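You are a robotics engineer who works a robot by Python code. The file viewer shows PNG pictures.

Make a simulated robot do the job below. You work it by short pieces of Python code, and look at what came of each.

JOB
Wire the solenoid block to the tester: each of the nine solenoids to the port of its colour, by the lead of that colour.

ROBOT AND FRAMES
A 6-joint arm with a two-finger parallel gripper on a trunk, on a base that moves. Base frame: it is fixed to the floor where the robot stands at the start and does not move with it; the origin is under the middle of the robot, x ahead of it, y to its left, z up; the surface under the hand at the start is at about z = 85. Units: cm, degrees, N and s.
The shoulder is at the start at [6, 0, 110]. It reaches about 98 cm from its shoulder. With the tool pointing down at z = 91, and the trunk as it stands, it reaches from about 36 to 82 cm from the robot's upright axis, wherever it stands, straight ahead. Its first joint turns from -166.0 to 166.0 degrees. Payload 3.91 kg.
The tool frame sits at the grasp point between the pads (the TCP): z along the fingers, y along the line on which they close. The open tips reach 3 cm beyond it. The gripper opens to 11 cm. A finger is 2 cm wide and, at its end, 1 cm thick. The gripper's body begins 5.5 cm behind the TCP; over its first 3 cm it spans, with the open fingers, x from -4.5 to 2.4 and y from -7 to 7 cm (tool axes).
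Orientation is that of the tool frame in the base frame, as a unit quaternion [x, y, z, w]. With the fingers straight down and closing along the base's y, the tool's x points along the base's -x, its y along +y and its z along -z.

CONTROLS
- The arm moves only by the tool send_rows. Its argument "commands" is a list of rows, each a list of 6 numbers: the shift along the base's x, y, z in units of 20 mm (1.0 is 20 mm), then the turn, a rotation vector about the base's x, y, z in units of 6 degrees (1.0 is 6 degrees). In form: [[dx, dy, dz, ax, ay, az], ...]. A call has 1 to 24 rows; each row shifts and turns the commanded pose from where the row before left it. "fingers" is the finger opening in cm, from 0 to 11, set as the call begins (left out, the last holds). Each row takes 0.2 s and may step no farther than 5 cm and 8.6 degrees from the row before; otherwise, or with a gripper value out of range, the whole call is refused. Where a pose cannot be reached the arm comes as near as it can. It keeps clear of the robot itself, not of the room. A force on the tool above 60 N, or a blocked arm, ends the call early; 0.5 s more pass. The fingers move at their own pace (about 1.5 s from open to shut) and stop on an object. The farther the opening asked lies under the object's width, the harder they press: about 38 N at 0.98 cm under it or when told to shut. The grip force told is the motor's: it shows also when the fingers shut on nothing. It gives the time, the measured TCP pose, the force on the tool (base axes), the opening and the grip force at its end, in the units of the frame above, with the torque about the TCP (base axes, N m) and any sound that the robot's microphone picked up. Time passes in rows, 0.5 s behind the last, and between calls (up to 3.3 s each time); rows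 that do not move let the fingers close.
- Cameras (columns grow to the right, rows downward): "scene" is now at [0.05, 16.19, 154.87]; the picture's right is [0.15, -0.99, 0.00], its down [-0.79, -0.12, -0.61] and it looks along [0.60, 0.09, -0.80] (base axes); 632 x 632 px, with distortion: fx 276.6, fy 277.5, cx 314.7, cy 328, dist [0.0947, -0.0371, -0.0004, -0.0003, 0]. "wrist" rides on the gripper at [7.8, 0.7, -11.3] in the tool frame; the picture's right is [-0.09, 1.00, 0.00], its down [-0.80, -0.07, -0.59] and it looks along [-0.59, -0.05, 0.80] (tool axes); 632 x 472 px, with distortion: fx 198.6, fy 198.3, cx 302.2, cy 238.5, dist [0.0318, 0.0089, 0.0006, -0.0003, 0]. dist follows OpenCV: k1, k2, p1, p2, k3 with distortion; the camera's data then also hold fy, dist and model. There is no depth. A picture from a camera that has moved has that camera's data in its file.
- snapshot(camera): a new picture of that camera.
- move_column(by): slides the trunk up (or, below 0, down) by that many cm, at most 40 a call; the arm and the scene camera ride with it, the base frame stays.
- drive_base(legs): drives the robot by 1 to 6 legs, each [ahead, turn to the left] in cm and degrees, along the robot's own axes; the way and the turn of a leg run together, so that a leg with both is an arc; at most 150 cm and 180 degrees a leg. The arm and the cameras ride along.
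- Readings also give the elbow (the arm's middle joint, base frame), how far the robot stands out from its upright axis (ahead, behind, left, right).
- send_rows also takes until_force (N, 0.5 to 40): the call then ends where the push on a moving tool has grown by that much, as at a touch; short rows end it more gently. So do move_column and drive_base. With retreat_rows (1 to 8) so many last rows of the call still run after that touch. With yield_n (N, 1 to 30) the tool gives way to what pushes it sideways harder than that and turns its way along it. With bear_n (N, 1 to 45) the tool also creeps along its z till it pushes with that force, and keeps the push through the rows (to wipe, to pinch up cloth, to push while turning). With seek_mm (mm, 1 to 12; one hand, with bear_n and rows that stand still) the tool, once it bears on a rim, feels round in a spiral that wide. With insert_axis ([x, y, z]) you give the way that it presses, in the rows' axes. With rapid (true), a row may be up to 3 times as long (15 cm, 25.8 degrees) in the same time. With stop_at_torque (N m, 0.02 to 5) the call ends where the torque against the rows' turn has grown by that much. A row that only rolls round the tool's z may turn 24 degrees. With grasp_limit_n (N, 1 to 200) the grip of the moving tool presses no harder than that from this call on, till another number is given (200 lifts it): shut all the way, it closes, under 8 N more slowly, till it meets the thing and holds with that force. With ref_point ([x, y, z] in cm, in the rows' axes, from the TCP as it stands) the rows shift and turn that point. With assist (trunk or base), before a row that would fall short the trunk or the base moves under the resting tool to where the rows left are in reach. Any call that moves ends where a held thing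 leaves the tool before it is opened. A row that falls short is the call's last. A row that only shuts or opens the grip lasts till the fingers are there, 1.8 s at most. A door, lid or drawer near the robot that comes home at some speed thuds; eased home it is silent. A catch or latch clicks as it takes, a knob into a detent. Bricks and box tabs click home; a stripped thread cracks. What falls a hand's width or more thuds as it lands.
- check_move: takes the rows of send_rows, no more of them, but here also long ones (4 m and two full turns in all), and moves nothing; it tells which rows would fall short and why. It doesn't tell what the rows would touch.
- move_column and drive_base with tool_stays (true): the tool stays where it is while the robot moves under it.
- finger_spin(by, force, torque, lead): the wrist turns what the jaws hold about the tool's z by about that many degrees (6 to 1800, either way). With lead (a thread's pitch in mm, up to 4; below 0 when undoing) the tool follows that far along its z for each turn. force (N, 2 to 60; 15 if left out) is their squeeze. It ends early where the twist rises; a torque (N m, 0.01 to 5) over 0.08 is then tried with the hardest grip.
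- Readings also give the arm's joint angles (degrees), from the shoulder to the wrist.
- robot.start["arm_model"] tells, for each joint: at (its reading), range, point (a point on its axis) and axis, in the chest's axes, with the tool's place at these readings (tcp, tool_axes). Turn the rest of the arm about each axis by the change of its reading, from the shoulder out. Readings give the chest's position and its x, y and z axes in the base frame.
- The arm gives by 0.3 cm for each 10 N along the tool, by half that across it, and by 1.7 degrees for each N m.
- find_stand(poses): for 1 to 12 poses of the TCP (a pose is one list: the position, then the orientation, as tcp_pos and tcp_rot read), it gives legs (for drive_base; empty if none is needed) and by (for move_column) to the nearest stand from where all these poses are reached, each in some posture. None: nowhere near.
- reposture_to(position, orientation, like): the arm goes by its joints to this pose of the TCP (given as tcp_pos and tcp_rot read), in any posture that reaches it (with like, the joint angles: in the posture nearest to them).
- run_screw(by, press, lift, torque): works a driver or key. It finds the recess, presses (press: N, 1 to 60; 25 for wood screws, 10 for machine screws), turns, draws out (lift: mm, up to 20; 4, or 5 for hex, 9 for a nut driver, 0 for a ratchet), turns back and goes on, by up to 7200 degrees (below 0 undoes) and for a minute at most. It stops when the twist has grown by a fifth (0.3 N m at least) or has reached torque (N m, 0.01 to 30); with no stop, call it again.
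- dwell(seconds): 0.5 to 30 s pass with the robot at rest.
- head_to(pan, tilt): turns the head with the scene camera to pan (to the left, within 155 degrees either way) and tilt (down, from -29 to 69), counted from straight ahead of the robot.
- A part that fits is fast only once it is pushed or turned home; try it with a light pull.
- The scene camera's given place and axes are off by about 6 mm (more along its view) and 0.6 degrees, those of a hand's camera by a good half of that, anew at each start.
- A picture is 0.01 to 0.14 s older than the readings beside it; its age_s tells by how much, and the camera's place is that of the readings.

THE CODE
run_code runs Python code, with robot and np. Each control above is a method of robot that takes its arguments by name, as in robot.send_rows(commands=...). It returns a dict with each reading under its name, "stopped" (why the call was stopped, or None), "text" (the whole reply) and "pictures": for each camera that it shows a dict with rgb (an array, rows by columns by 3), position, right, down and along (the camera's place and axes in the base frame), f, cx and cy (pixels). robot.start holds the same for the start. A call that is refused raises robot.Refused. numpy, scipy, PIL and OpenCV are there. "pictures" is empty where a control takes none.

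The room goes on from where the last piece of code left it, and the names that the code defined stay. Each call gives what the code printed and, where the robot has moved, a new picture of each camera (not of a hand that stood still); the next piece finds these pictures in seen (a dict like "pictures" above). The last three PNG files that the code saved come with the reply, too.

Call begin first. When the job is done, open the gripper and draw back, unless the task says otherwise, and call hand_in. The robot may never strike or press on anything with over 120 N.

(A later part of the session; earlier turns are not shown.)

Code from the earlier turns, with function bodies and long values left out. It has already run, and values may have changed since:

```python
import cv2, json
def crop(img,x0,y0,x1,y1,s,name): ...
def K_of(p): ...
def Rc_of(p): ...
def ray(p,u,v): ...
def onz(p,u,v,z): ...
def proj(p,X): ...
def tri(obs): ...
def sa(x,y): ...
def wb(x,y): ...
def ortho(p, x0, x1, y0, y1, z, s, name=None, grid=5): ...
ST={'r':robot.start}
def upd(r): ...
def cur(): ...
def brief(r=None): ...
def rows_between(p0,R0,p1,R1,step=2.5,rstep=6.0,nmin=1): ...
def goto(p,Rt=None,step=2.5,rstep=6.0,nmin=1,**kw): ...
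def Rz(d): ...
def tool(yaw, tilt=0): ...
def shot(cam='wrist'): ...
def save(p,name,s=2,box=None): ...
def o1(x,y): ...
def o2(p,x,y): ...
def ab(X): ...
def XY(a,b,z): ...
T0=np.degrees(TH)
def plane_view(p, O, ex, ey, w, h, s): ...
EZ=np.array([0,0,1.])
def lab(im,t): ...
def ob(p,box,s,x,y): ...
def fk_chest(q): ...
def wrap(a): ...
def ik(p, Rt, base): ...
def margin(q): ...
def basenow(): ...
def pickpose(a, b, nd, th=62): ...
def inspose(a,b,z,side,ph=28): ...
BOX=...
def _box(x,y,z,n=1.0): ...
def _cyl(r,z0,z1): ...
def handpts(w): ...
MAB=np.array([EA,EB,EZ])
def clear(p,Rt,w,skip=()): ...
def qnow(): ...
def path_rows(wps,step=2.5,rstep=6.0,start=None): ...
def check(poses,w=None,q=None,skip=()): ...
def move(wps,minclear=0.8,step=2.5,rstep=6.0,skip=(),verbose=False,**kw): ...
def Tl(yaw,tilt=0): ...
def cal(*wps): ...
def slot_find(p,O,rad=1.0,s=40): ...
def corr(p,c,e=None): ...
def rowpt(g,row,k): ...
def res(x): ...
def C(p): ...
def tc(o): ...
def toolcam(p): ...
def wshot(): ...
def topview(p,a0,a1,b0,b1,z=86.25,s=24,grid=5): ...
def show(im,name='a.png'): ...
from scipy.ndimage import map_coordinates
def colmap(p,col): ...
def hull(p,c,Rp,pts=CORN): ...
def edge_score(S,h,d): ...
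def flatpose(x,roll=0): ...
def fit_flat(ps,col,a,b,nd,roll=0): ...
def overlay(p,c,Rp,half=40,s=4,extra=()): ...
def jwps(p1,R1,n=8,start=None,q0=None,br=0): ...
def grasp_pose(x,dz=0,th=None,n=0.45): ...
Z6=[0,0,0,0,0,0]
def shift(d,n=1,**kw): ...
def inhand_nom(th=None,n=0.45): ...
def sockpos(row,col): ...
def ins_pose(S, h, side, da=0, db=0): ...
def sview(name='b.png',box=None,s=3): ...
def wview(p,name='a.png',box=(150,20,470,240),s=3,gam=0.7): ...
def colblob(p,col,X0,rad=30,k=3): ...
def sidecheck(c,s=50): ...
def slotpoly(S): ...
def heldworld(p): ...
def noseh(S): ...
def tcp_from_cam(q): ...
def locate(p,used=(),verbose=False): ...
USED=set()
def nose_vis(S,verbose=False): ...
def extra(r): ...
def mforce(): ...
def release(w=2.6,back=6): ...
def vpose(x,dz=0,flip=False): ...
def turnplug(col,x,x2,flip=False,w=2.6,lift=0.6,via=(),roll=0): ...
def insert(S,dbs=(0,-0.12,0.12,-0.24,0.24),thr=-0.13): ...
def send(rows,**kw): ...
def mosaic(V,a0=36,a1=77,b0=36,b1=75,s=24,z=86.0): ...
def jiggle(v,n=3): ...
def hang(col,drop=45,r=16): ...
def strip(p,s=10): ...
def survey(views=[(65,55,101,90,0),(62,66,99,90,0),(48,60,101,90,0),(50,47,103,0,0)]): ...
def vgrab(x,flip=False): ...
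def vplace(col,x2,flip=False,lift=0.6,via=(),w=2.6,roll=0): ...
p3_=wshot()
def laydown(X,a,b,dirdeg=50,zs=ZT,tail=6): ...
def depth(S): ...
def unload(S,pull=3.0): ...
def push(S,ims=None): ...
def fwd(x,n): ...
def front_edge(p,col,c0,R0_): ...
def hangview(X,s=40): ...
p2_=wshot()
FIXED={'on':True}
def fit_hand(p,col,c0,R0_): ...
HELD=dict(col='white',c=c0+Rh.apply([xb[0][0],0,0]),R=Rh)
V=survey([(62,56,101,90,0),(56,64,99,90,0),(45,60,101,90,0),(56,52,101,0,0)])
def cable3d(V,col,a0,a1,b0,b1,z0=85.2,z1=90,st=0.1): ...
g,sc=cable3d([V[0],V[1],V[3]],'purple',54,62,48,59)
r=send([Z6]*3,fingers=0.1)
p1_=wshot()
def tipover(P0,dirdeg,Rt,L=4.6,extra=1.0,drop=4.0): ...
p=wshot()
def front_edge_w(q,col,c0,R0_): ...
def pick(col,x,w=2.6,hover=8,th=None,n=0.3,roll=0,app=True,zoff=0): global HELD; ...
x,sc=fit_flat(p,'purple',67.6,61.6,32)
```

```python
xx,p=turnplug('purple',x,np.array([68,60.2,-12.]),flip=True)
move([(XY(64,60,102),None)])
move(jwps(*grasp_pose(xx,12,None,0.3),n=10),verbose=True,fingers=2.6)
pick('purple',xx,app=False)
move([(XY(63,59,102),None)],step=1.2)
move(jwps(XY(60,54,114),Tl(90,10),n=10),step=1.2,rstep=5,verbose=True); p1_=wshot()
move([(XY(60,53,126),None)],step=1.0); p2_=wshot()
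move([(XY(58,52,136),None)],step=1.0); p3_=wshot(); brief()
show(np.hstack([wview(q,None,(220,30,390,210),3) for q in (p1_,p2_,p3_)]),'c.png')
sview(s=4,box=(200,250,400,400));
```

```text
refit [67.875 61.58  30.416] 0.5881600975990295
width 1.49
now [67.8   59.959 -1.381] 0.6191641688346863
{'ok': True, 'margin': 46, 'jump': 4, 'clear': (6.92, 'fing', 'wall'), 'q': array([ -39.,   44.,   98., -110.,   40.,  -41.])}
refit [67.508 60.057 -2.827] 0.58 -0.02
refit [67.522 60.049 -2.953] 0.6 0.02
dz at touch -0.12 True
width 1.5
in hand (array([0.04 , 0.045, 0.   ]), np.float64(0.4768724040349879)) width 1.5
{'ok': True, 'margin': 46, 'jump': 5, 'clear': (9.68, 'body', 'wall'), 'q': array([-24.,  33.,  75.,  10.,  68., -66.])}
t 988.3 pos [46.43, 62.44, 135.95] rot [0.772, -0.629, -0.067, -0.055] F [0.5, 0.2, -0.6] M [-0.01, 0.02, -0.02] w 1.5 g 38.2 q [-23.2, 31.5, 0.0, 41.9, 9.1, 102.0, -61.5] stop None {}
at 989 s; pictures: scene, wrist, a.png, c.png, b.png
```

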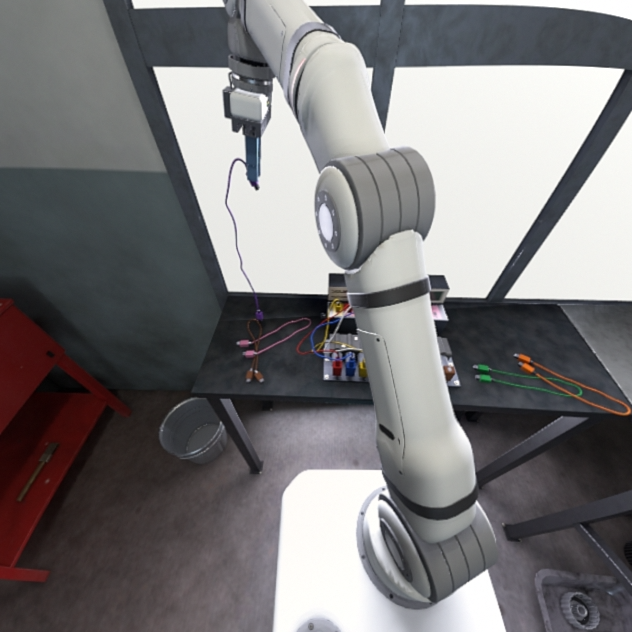

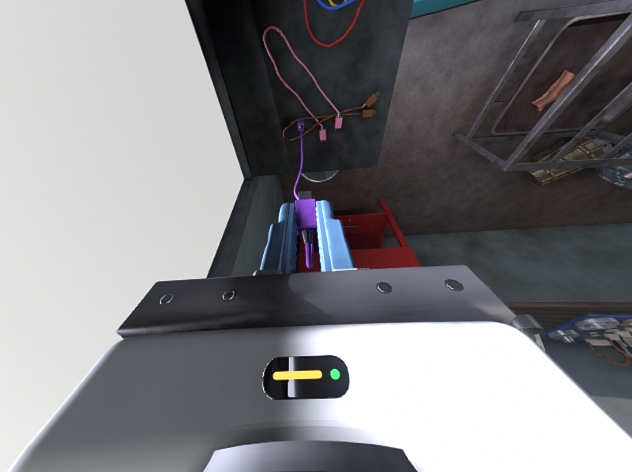

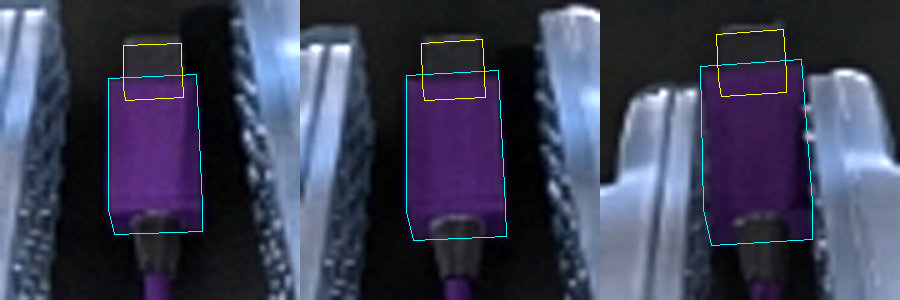

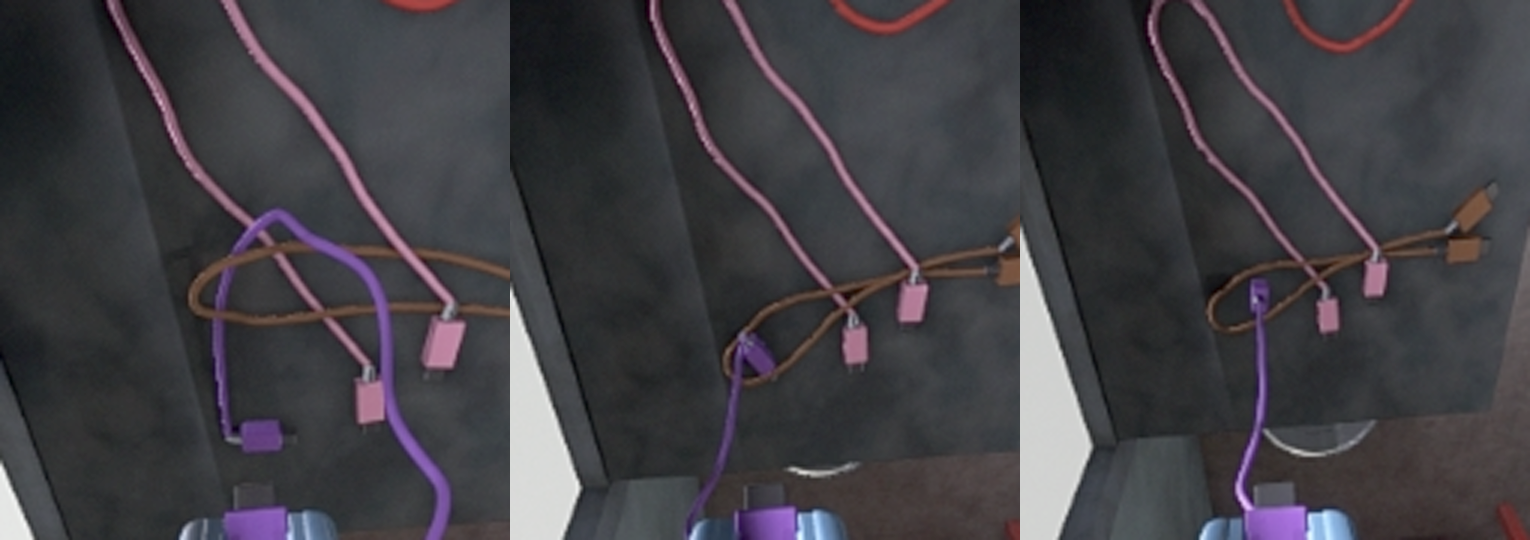

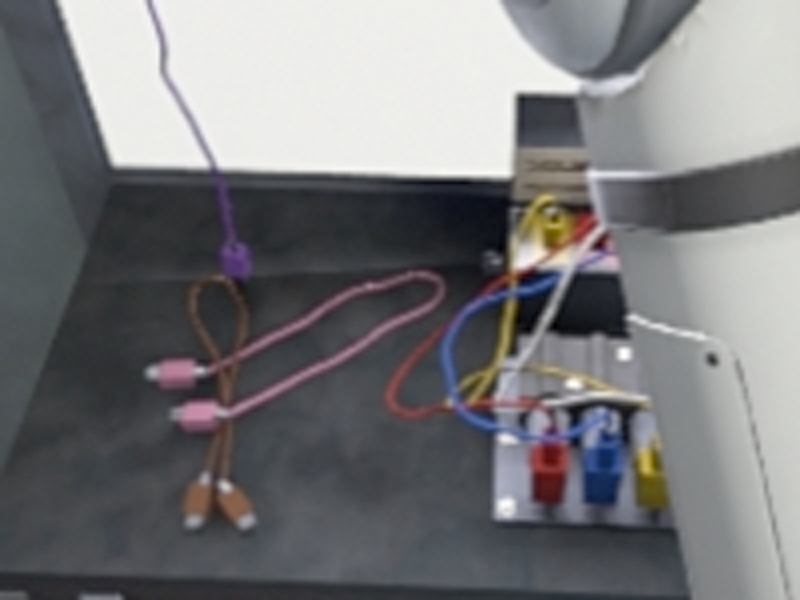

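```python
move([(XY(54,50,140),Tl(90,12)),(XY(42,44,140),Tl(90,12))],step=0.7,rstep=2); upd(robot.dwell(seconds=2))
FIXED['on']=False; X=hang('purple',42); FIXED['on']=True
assert abs(ab(X-cur()[0])[2]+42.5)<3.5
laydown(X,40.8,47,15,tail=3)
S=sockpos(1,'purple')
move([ins_pose(XY(58,32,92.2),18,-1),ins_pose(S,10,-1)],step=1.2,rstep=3,verbose=True)
move([ins_pose(S,1.1,-1)],step=1.0,verbose=True)
d,x,n,q=nose_vis(S,True); print(d,x,n,ST['r']['wrist_force'])
show(overlay(q,*heldworld(q),half=40,s=5,extra=[slotpoly(S)]),'c.png'); sview(s=4,box=(190,240,440,400));
```

```text
hanging at [42.727 48.899 99.096] rel [  0.754   4.71  -41.014] [0.14 0.14]
in hand (array([-0.02 ,  0.045,  0.   ]), np.float64(0.4752411580137941))
{'ok': True, 'margin': 44, 'jump': 2, 'clear': (5.59, 'fing', 'panel'), 'q': array([  18.,   34.,   87.,   29.,   69., -118.])}
{'ok': True, 'margin': 47, 'jump': 1, 'clear': (1.79, 'fing', 'panel'), 'q': array([  18.,   41.,   91.,   31.,   60., -124.])}
[(0, 5), (1, 2), (1, 3), (1, 4)] [-0.031  0.038  0.     0.028 -0.032  0.018] 0.14831229598883056
[ 0.064 -0.009  0.863] [0.    0.045 0.   ] 4 [0.1, 1.2, 0.0]
at 1023 s; pictures: scene, wrist, a.png, c.png, b.png
```

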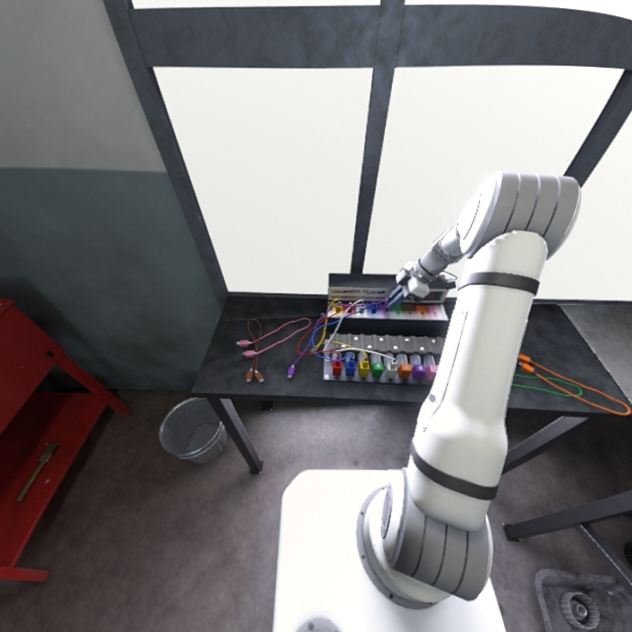

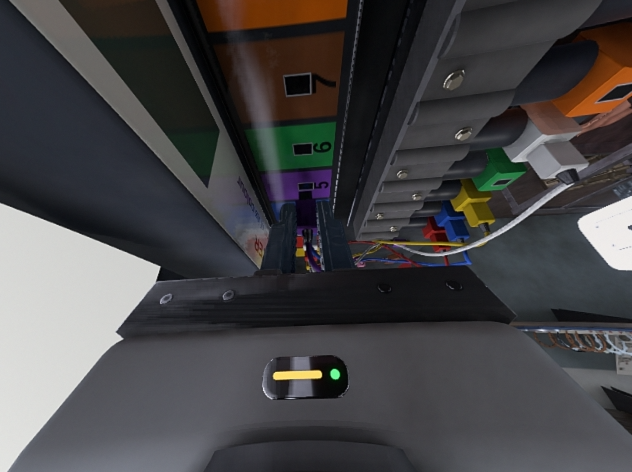

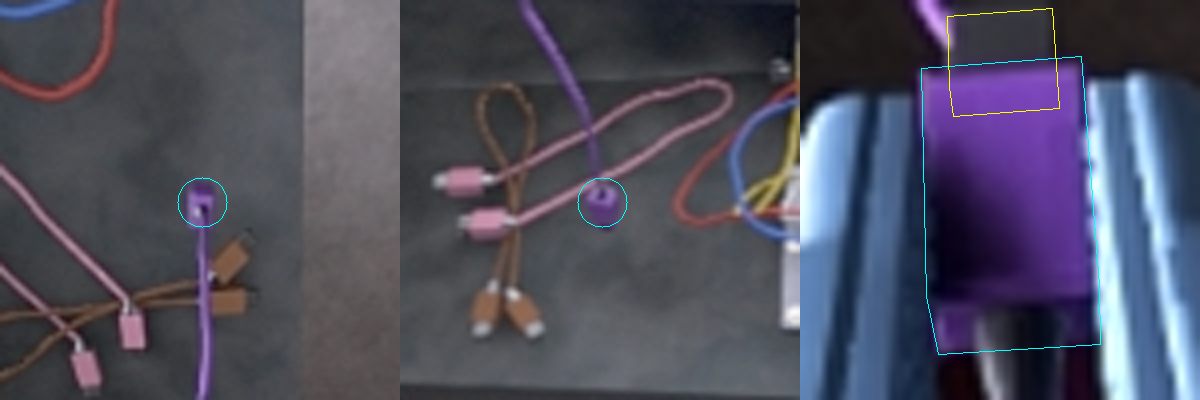

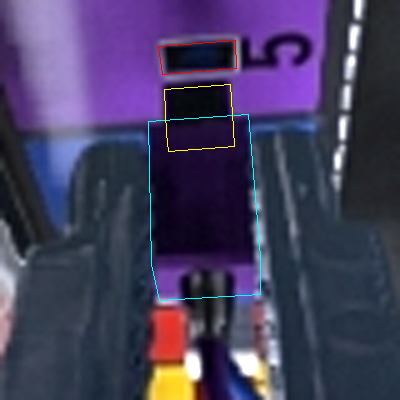

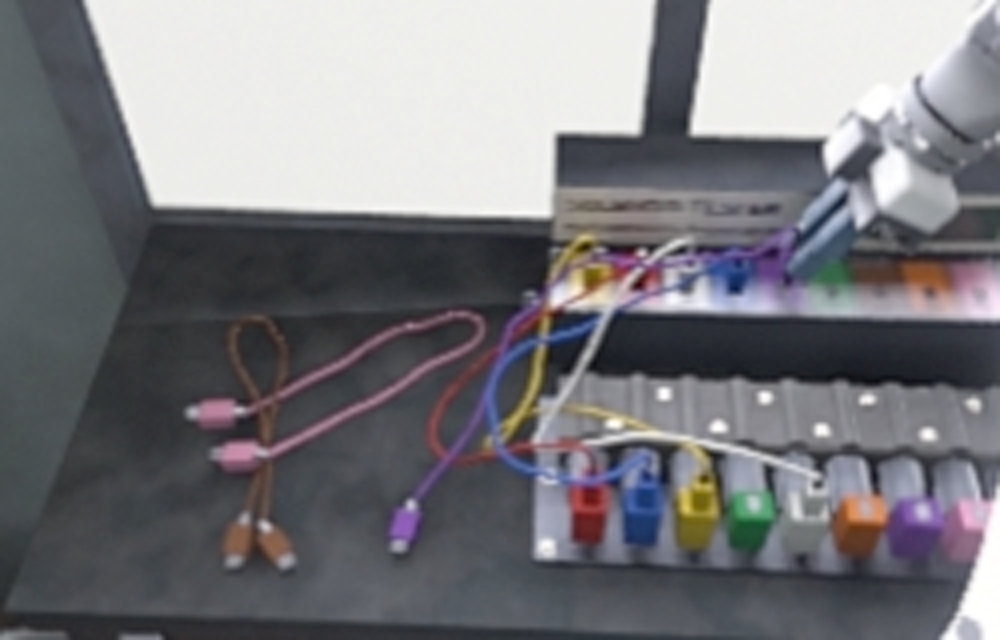

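```python
insert(S,dbs=(0.06,-0.07,0.2,-0.18,0.32)); release(); USED.add((1,4))
move([(XY(58,15,112),None),(XY(44,42,112),Tl(45,0)),(XY(44,50,98),Tl(10,0))],verbose=True); p=wshot()
x,sc=fit_flat(p,'purple',43,47.3,172); print(x,sc)
show(topview(p,34,54,38,60,s=20),'b.png')
```

```text
near 0.06 [0.019 0.008 0.592] [0.    0.045 0.   ] 3
touch [-0.02   0.113 -0.4  ] [0.    0.045 0.   ] 3 [-0.8, -1.1, -0.5]
HEARD snap
push [-0.53  0.91 15.85] [0.33, 0.11, 0.0] -0.99 ['snap']
push [-0.67  1.33 20.23] [0.38, 0.16, -0.01] -0.984 ['snap', None]
pull test F [ 2.34  0.33 -3.88] depth -0.983 -> -0.965
{'ok': True, 'margin': 32, 'jump': 9, 'clear': (5.13, 'fing', 'panel'), 'q': array([-32.,  25., 114.,   0.,  40.,  25.])}
[ 43.379  46.989 174.224] 0.6232073903083801
at 1050 s; pictures: scene, wrist, a.png, b.png
```

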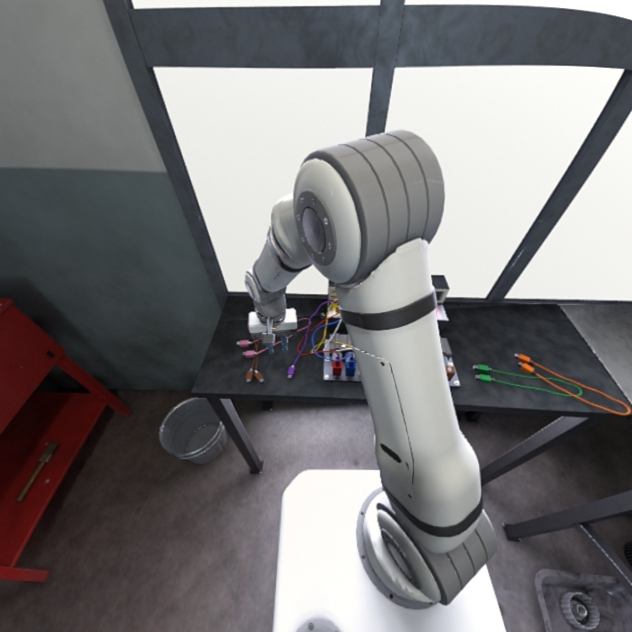

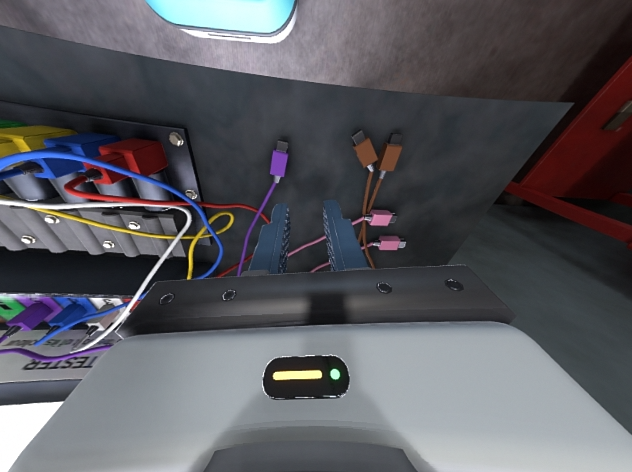

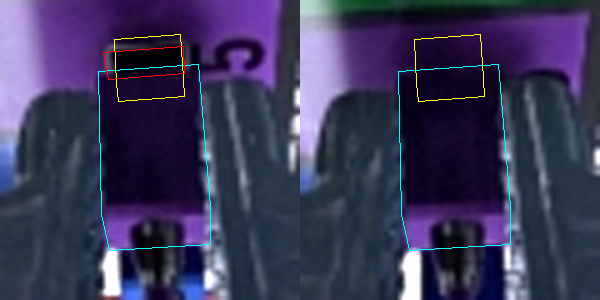

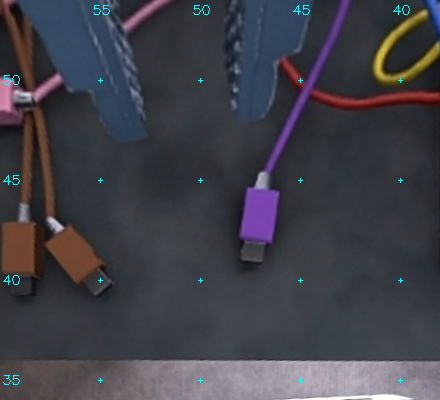

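```python
move([(XY(44,48,113),Tl(0,0)),(XY(48,0,113),Tl(-40,0)),(XY(50,-12,99),Tl(-70,0))],verbose=True); R1=wshot()
move([(XY(50,-26,100),Tl(-70,0))]); R2=wshot()
show(mosaic([R1,R2],a0=35,a1=62,b0=-45,b1=0,s=22),'b.png')
x,sc=fit_flat(R1,'green',43.6,-7.6,85); print(x,sc); x2,sc=fit_flat(R1,'green',47.3,-8.3,80); print(x2,sc)
print(check([grasp_pose(x,0)],q=ik(*grasp_pose(x,0),basenow())[0]),check([grasp_pose(x2,0)],q=ik(*grasp_pose(x2,0),basenow())[0]))
```

```text
{'ok': True, 'margin': 30, 'jump': 3, 'clear': (11.0, 'fing', 'table'), 'q': array([41., 35., 96.,  0., 49., 32.])}
[43.653 -7.863 81.141] 0.709876537322998
[47.097 -8.447 79.555] 0.6543681621551514
{'ok': True, 'margin': 26, 'jump': 0, 'clear': (0.15, 'fing', 'table'), 'q': array([58., 62., 83., 38., 89., 23.])} {'ok': True, 'margin': 25, 'jump': 0, 'clear': (0.15, 'fing', 'table'), 'q': array([56., 64., 78., 40., 90., 27.])}
at 1060 s; pictures: scene, wrist, b.png
```

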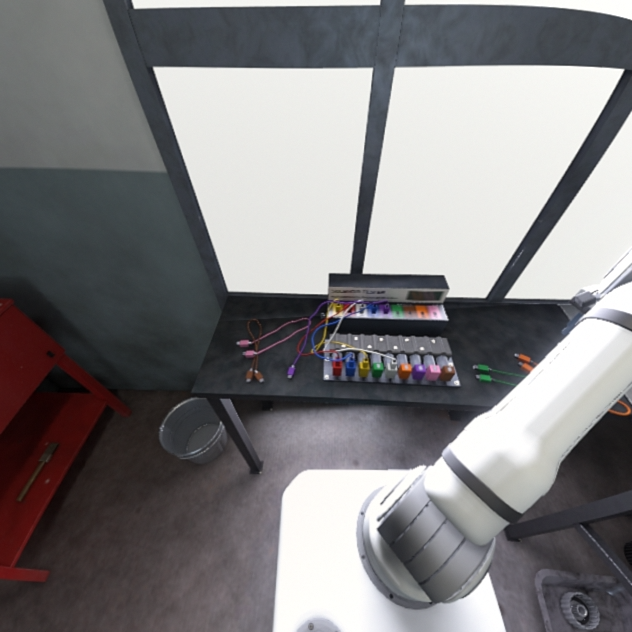

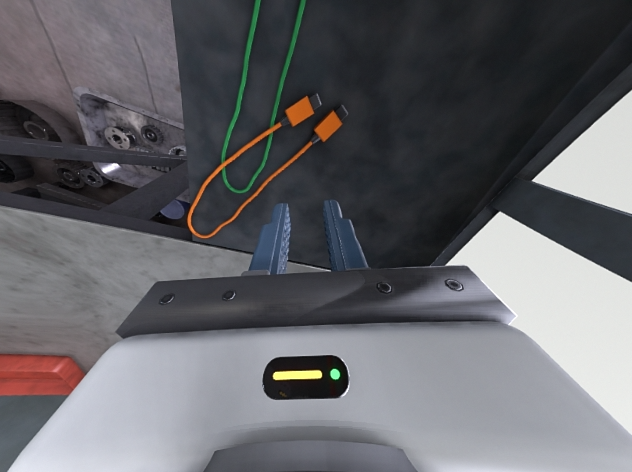

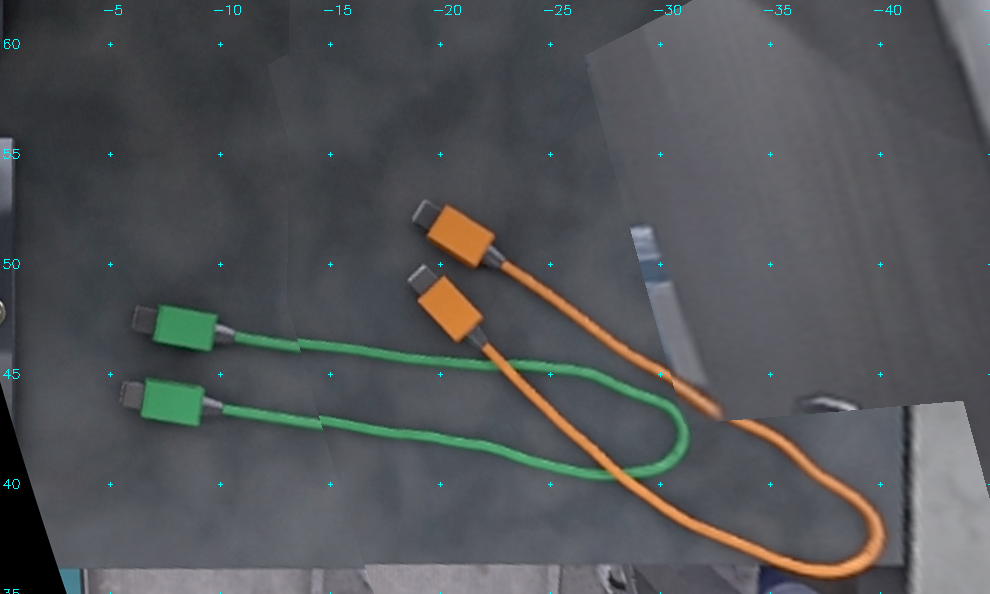

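```python
XG2=x.copy(); move([(XY(48,-14,101),None)])
pick('green',x2)
move([(XY(50,-6,102),Tl(-100,-45)),(XY(50,8,106),Tl(-90,0))],step=1.0,verbose=True); c1_=shot('scene')
move([(XY(48,12,108),Tl(0,0))],step=1.0,rstep=4)
S=sockpos(0,'green')
move([ins_pose(S,11,-1,da=-3,db=-4)],step=1.0,rstep=4,verbose=True); p=wshot()
wview(p,'c.png',(100,20,500,280),2); sview(s=3,box=(290,260,632,440));
```

```text
{'ok': True, 'margin': 21, 'jump': 3, 'clear': (8.15, 'fing', 'table'), 'q': array([56., 56., 80., 40., 94., 30.])}
refit [47.036 -8.311 80.322] 0.55 -0.02
refit [47.157 -8.381 79.533] 0.53 0.0
dz at touch -0.13 True
width 1.48
in hand (array([-0.16 ,  0.045,  0.   ]), np.float64(0.5123034351507241)) width 1.48
{'ok': True, 'margin': 25, 'jump': 4, 'clear': (3.97, 'fing', 'table'), 'q': array([ 21.,  18., 112.,   0.,  51.,  72.])}
{'ok': True, 'margin': 19, 'jump': 5, 'clear': (12.24, 'fing', 'socks'), 'q': array([  27.,   10.,  128.,   30.,   58., -134.])}
at 1091 s; pictures: scene, wrist, a.png, c.png, b.png
```

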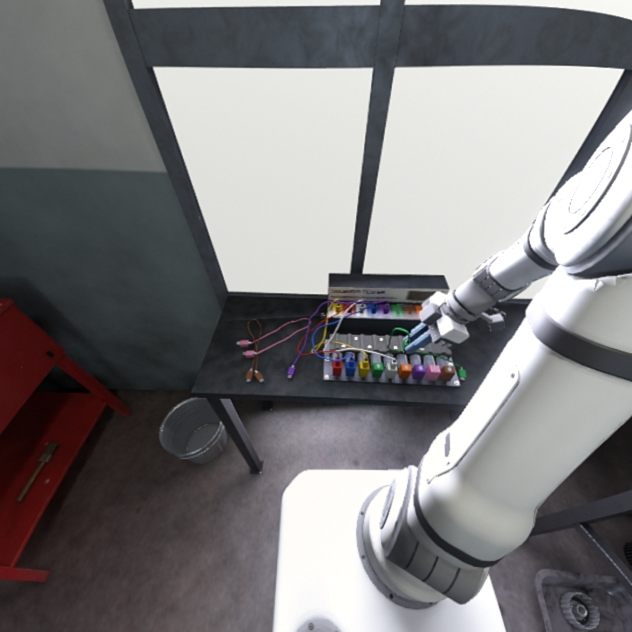

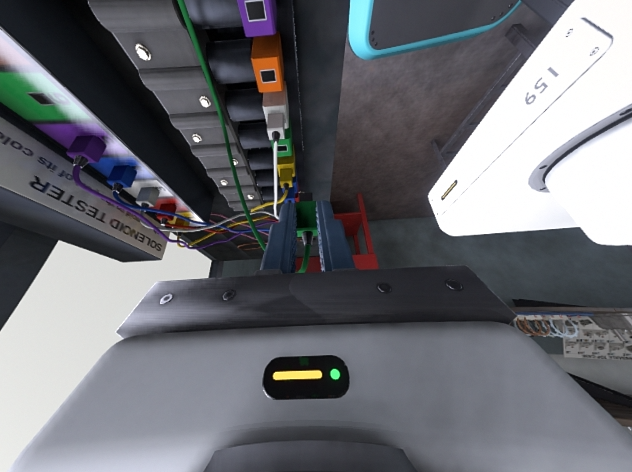

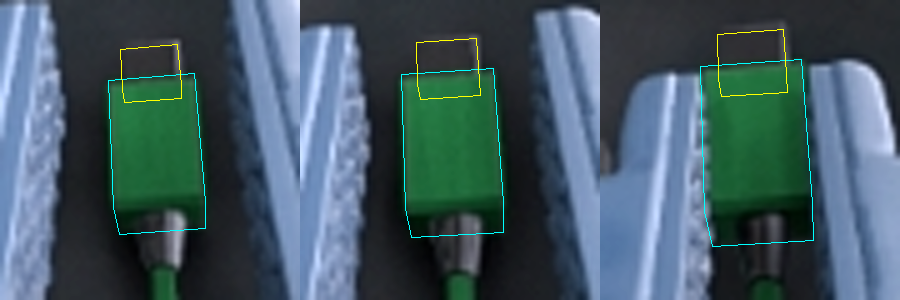

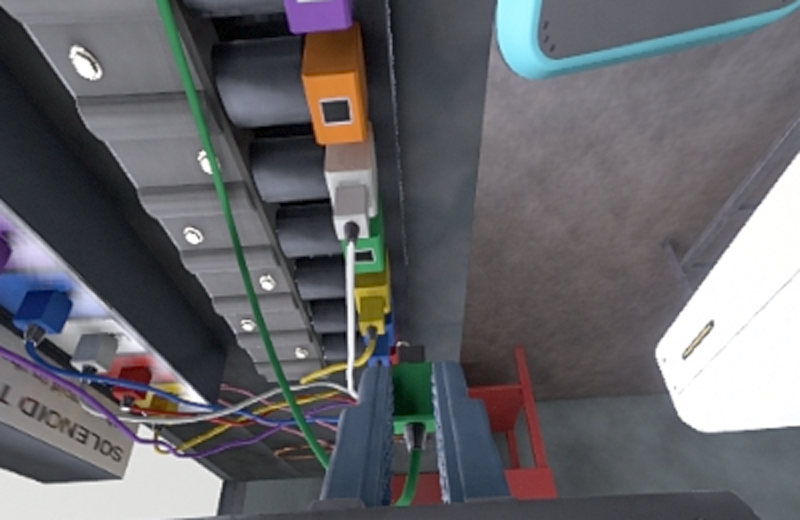

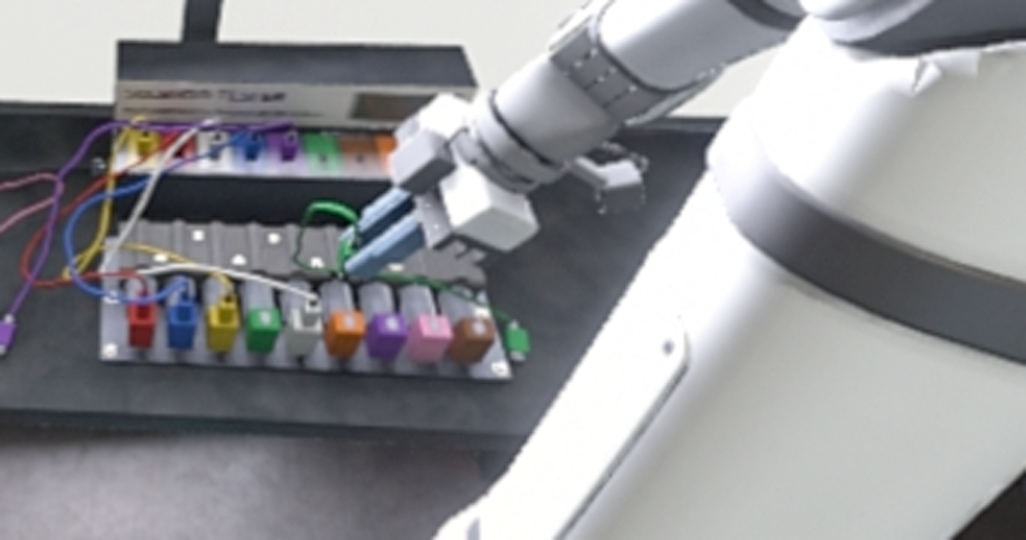

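```python
move([ins_pose(S,6.5,-1,da=-3.2,db=-1),ins_pose(S,1.5,-1,da=-3.2)],step=1.0,until_force=4,minclear=0.3); assert not ST['r']['stopped']
move([ins_pose(S,1.2,-1)],step=0.5,until_force=4,minclear=0.3); assert not ST['r']['stopped']
d,x,n,q=nose_vis(S,True); print(d,x,n,ST['r']['wrist_force']); show(overlay(q,*heldworld(q),half=60,s=4,extra=[slotpoly(S)]),'c.png'); sview(s=3,box=(290,260,632,440));
```

```text
[(0, 3)] [ 0.03   0.002 -0.001  0.001 -0.027 -0.013] 0.018024494892983967
[0.167 0.055 1.195] [0.    0.045 0.   ] 1 [-1.3, -1.4, 0.1]
at 1098 s; pictures: scene, wrist, c.png, b.png
```

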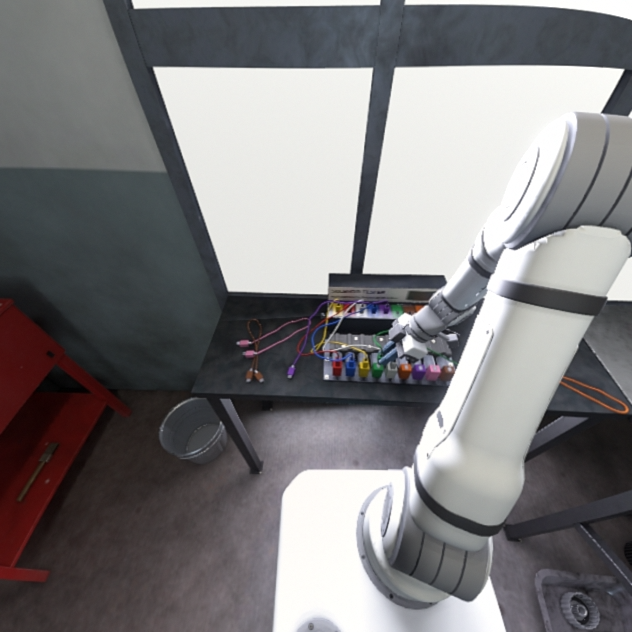

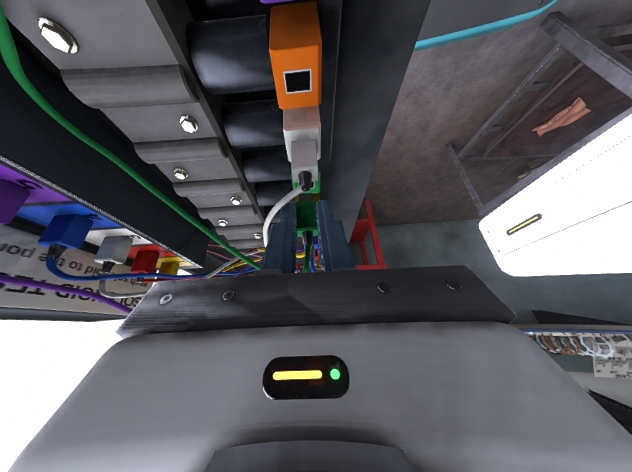

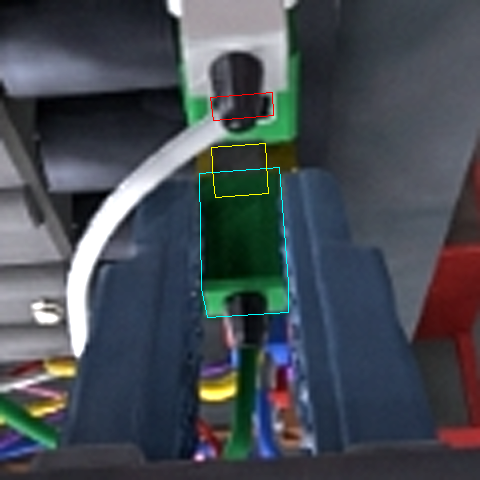

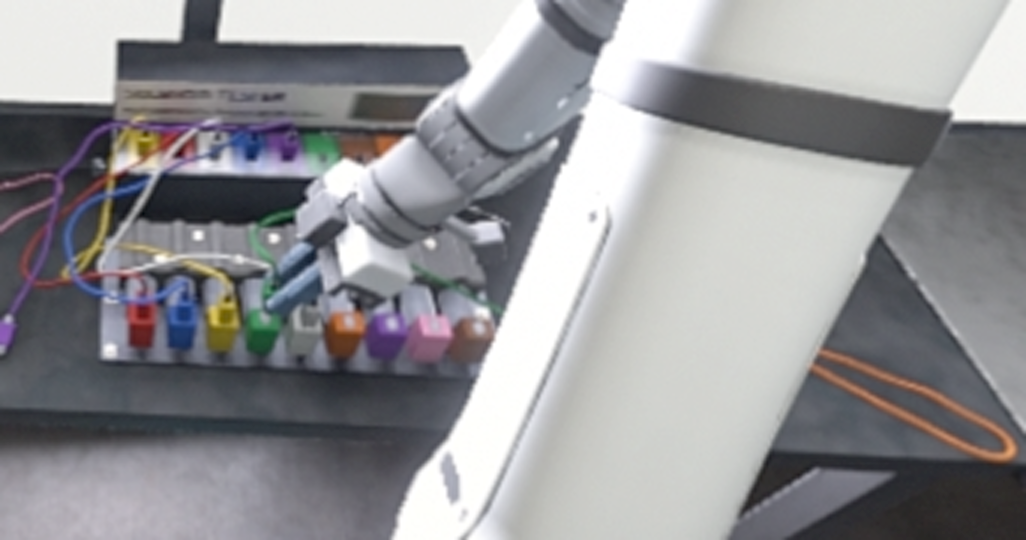

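```python
insert(S,dbs=(0.06,-0.07,0.2,-0.18,0.32)); release(); USED.add((0,5))
move([(XY(43,14,110),None),(XY(45,0,108),Tl(0,0)),(XY(48,-5,99),Tl(0,0))],verbose=True); p=wshot()
show(topview(p,34,56,-22,8,s=25),'b.png')
```

```text
near 0.06 [0.039 0.092 0.47 ] [0.    0.045 0.   ] 1
touch [ 0.033  0.038 -0.181] [0.    0.045 0.   ] 1 [-0.4, -0.3, -1.5]
HEARD snap
push [ 1.15  2.38 14.68] [0.28, 0.0, -0.05] -0.962 ['snap']
push [-0.61  1.51 20.78] [0.36, 0.12, -0.02] -0.906 ['snap', None]
pull test F [ 0.13 -3.42 -5.73] depth -0.906 -> -0.953
{'ok': True, 'margin': 22, 'jump': 7, 'clear': (6.45, 'fing', 'block'), 'q': array([ 36.,  28., 108.,  -0.,  44., -33.])}
at 1124 s; pictures: scene, wrist, a.png, b.png
```

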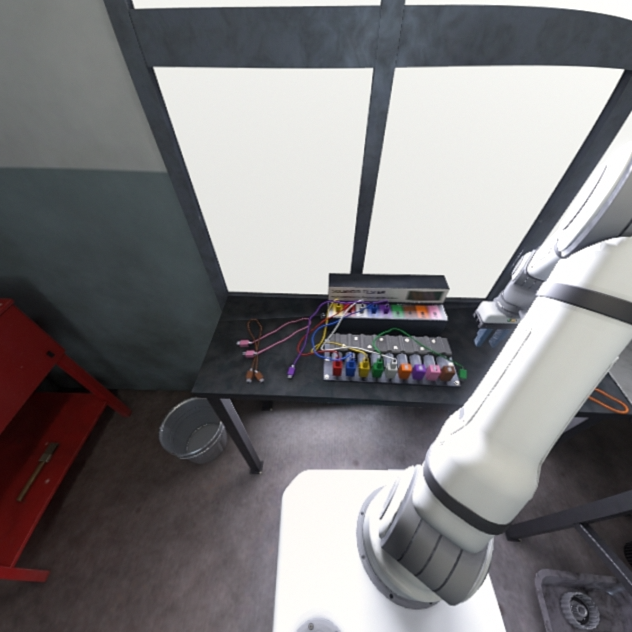

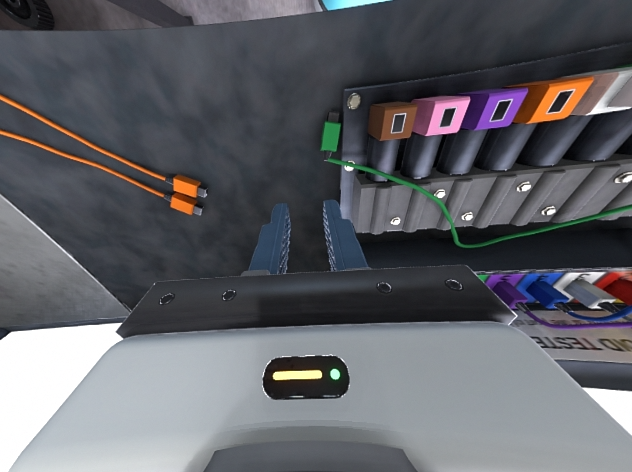

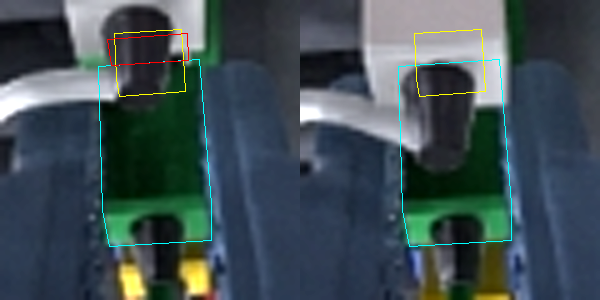

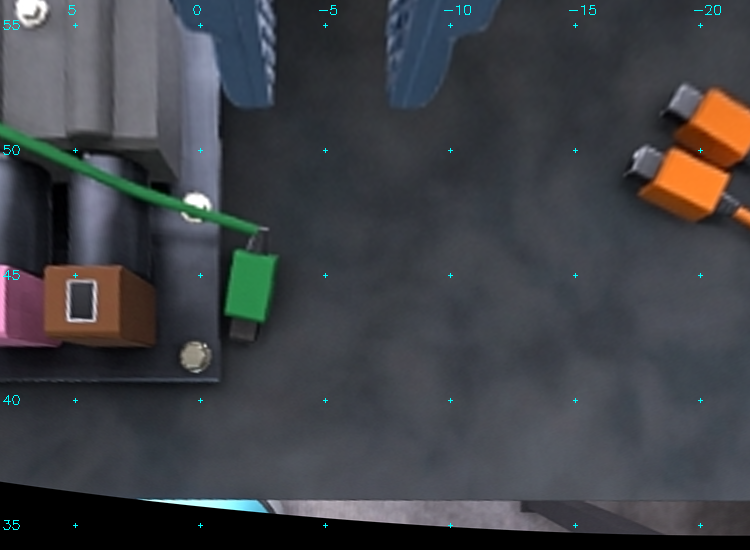

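```python
for xt in ([42.5,-8,165],[42.5,-8,150],[42,-9,180]):
    g=grasp_pose(xt,0); print(xt,check([grasp_pose(xt,8),g],q=ik(*g,basenow())[0],skip=('fing',)))
x,sc=fit_flat(p,'green',44.5,-2.0,172); print(x,sc)
move([vpose(fwd(x,0.3),7),vpose(fwd(x,0.3),2.4)],fingers=2.4,minclear=0.3,verbose=True); p=wshot(); xx,sc=fit_flat(p,'green',*x); print(xx,sc); show(overlay(p,*flatpose(xx),half=50),'c.png')
```

```text
[42.5, -8, 165] {'ok': True, 'margin': 6, 'jump': 8, 'clear': (1.28, 'box', 'table'), 'q': array([ 35.,  69.,  67., -16., 104., -12.])}
[42.5, -8, 150] {'ok': True, 'margin': 2, 'jump': 8, 'clear': (1.28, 'box', 'table'), 'q': array([ 40.,  70.,  64.,  -6., 108.,  -5.])}
[42, -9, 180] {'ok': True, 'margin': 12, 'jump': 8, 'clear': (1.28, 'box', 'table'), 'q': array([ 32.,  66.,  73., -26.,  98., -19.])}
[ 44.628  -1.961 169.851] 0.6788017153739929
{'ok': True, 'margin': 29, 'jump': 4, 'clear': (-0.04, 'fing', 'block'), 'q': array([ 35.,  33., 118.,  -0.,  29., -22.])}
Traceback (most recent call last):
  File "code90", line 5, in <module>
    move([vpose(fwd(x,0.3),7),vpose(fwd(x,0.3),2.4)],fingers=2.4,minclear=0.3,verbose=True); p=wshot(); xx,sc=fit_flat(p,'green',*x); print(xx,sc); show(overlay(p,*flatpose(xx),half=50),'c.png')
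    ~~~~^^^^^^^^^^^^^^^^^^^^^^^^^^^^^^^^^^^^^^^^^^^^^^^^^^^^^^^^^^^^^^^^^^^^^^^^^^^^^^^^^^^
  File "code14", line 48, in move
    if not c['ok'] or c['clear'][0]<minclear: raise RuntimeError('path refused '+str(c))
                                              ^^^^^^^^^^^^^^^^^^^^^^^^^^^^^^^^^^^^^^^^^^
RuntimeError: path refused {'ok': True, 'margin': 29, 'jump': 4, 'clear': (-0.04, 'fing', 'block'), 'q': array([ 35.,  33., 118.,  -0.,  29., -22.])}
at 1124 s; pictures: none, as the robot has not moved
```

```python
BOX['block']=(48.5,56,0.4,36.6,84,90.3); BOX['coils']=(44,49,1.7,35.2,84,89.5)
move([vpose(fwd(x,0.3),7),vpose(fwd(x,0.3),2.4)],fingers=2.4,minclear=0.3,verbose=True); p=wshot(); xx,sc=fit_flat(p,'green',*x); print(xx,sc); show(overlay(p,*flatpose(xx),half=50),'c.png')
r=goto(*vpose(fwd(x,0.3),0),step=0.12,until_force=3); print('tips at',cur()[0][2]-3); shift([0,0,0.08]); p=wshot(); show(overlay(p,*flatpose(x),half=50),'b.png')
```

```text
{'ok': True, 'margin': 29, 'jump': 4, 'clear': (0.82, 'fing', 'socks'), 'q': array([ 35.,  33., 118.,  -0.,  29., -22.])}
[ 45.091  -2.054 168.035] 0.6112572550773621
tips at 85.77
at 1130 s; pictures: scene, wrist, c.png, b.png
```

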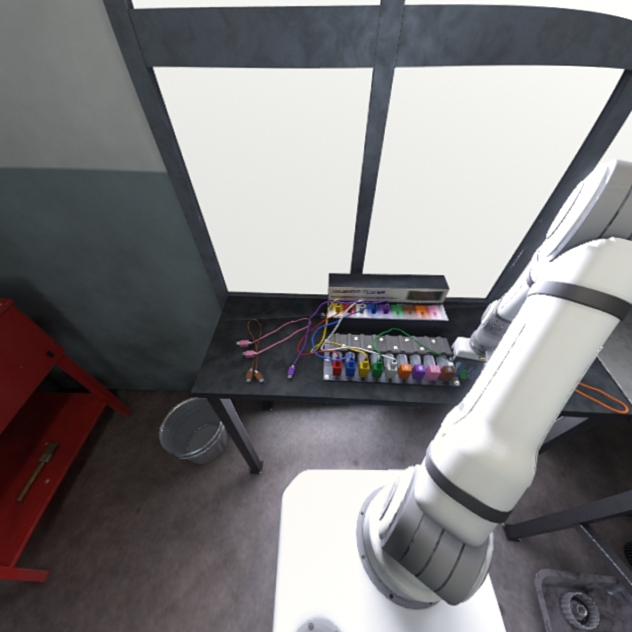

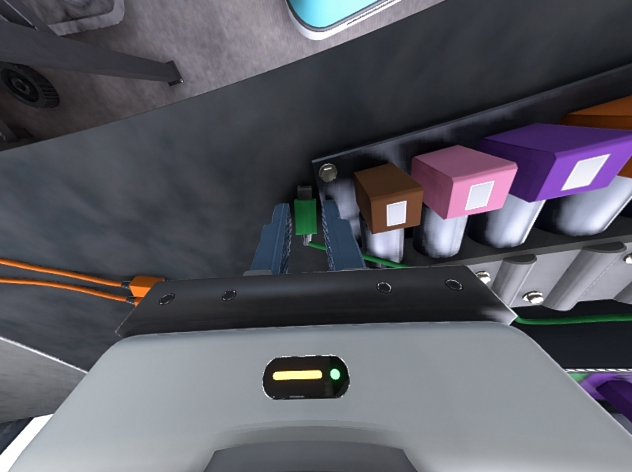

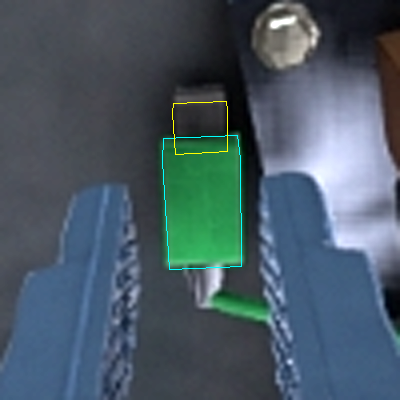

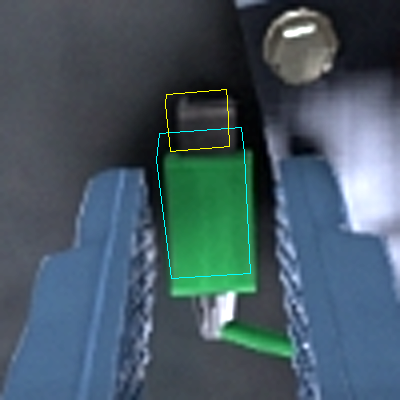

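```python
r=send([Z6]*3,fingers=0); print(r['width'])
x2=np.array([42.5,-9.5,172.]); shift([0,0,0.8],2); move([vpose(fwd(x2,0.3),1.4)],step=1.0,minclear=0.3)
goto(*vpose(fwd(x2,0.3),0.3),step=0.12,until_force=3); print('tips at',cur()[0][2]-3); send([Z6]*3,fingers=2.6); shift([0,0,5],4)
p=wshot(); xx,sc=fit_flat(p,'green',*x2); print(xx,sc); im1=overlay(p,*flatpose(xx),half=40,s=5)
move([(XY(43,-7,95),Tl(80,10))]); p2_=wshot(); x3,sc=fit_flat(p2_,'green',*xx); print(x3,sc)
show(np.hstack([im1,overlay(p2_,*flatpose(x3),half=40,s=5)]))
```

```text
1.48
tips at 85.84
[42.746 -7.943 53.506] 0.6035634279251099
[42.556 -8.034 49.366] 0.5785524845123291
at 1142 s; pictures: scene, wrist, a.png
```

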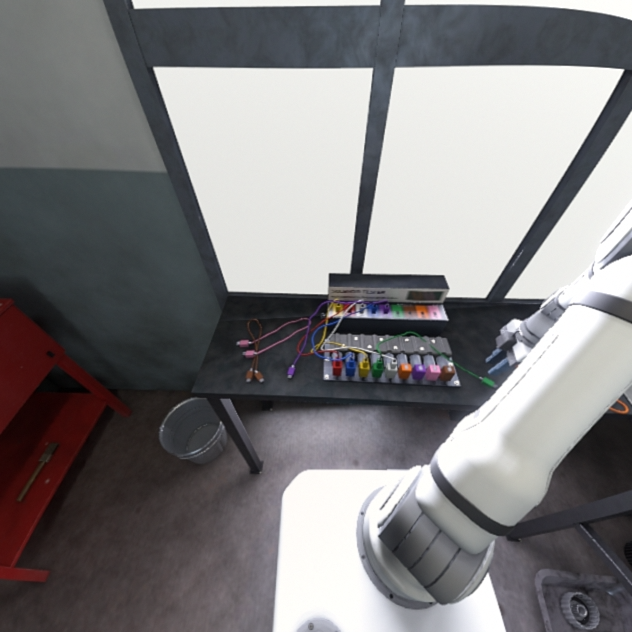

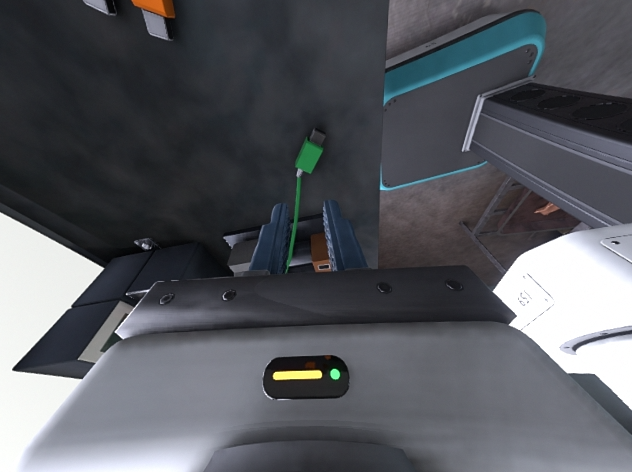

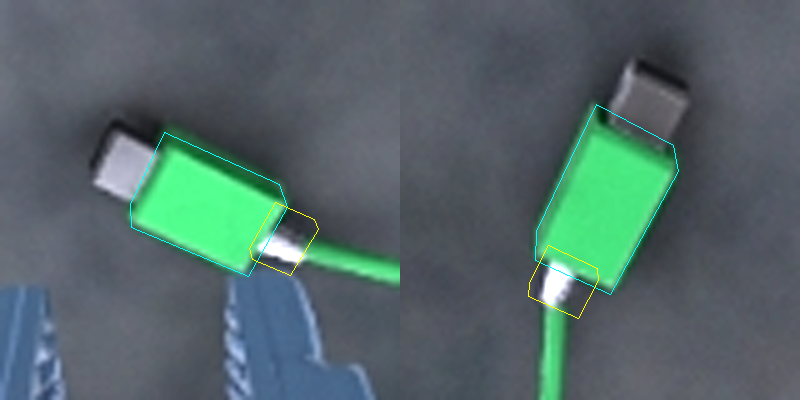

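```python
x=np.array([42.6,-8.0,231.5]); hinge=fwd(x,-2.3); xt=fwd([hinge[0],hinge[1]+0.2,158],2.3); print(hinge,xt)
g=grasp_pose(xt,0); print(check([grasp_pose(xt,8),g],q=ik(*g,basenow())[0],skip=('fing','box')))
move([vpose(x,6),vpose(x,2.2)]); vgrab(x)
xx,p=vplace('green',xt,via=[vpose(fwd([hinge[0],hinge[1],195],2.3),0.6)]); show(overlay(p,*flatpose(xx),half=60))
g=grasp_pose(xx,0); print(check([grasp_pose(xx,8),g],q=ik(*g,basenow())[0],skip=('fing','box')))
```

```text
[ 44.032  -6.2   231.5  ] [ 41.899  -5.138 158.   ]
{'ok': True, 'margin': 7, 'jump': 8, 'clear': (2.24, 'body', 'block'), 'q': array([ 36.,  67.,  72.,  -9., 103.,  -7.])}
width 1.47
now [ 42.046  -5.131 160.83 ] 0.5375628471374512
{'ok': True, 'margin': 7, 'jump': 8, 'clear': (1.82, 'body', 'block'), 'q': array([ 35.,  67.,  72., -11., 102.,  -8.])}
at 1156 s; pictures: scene, wrist, a.png
```

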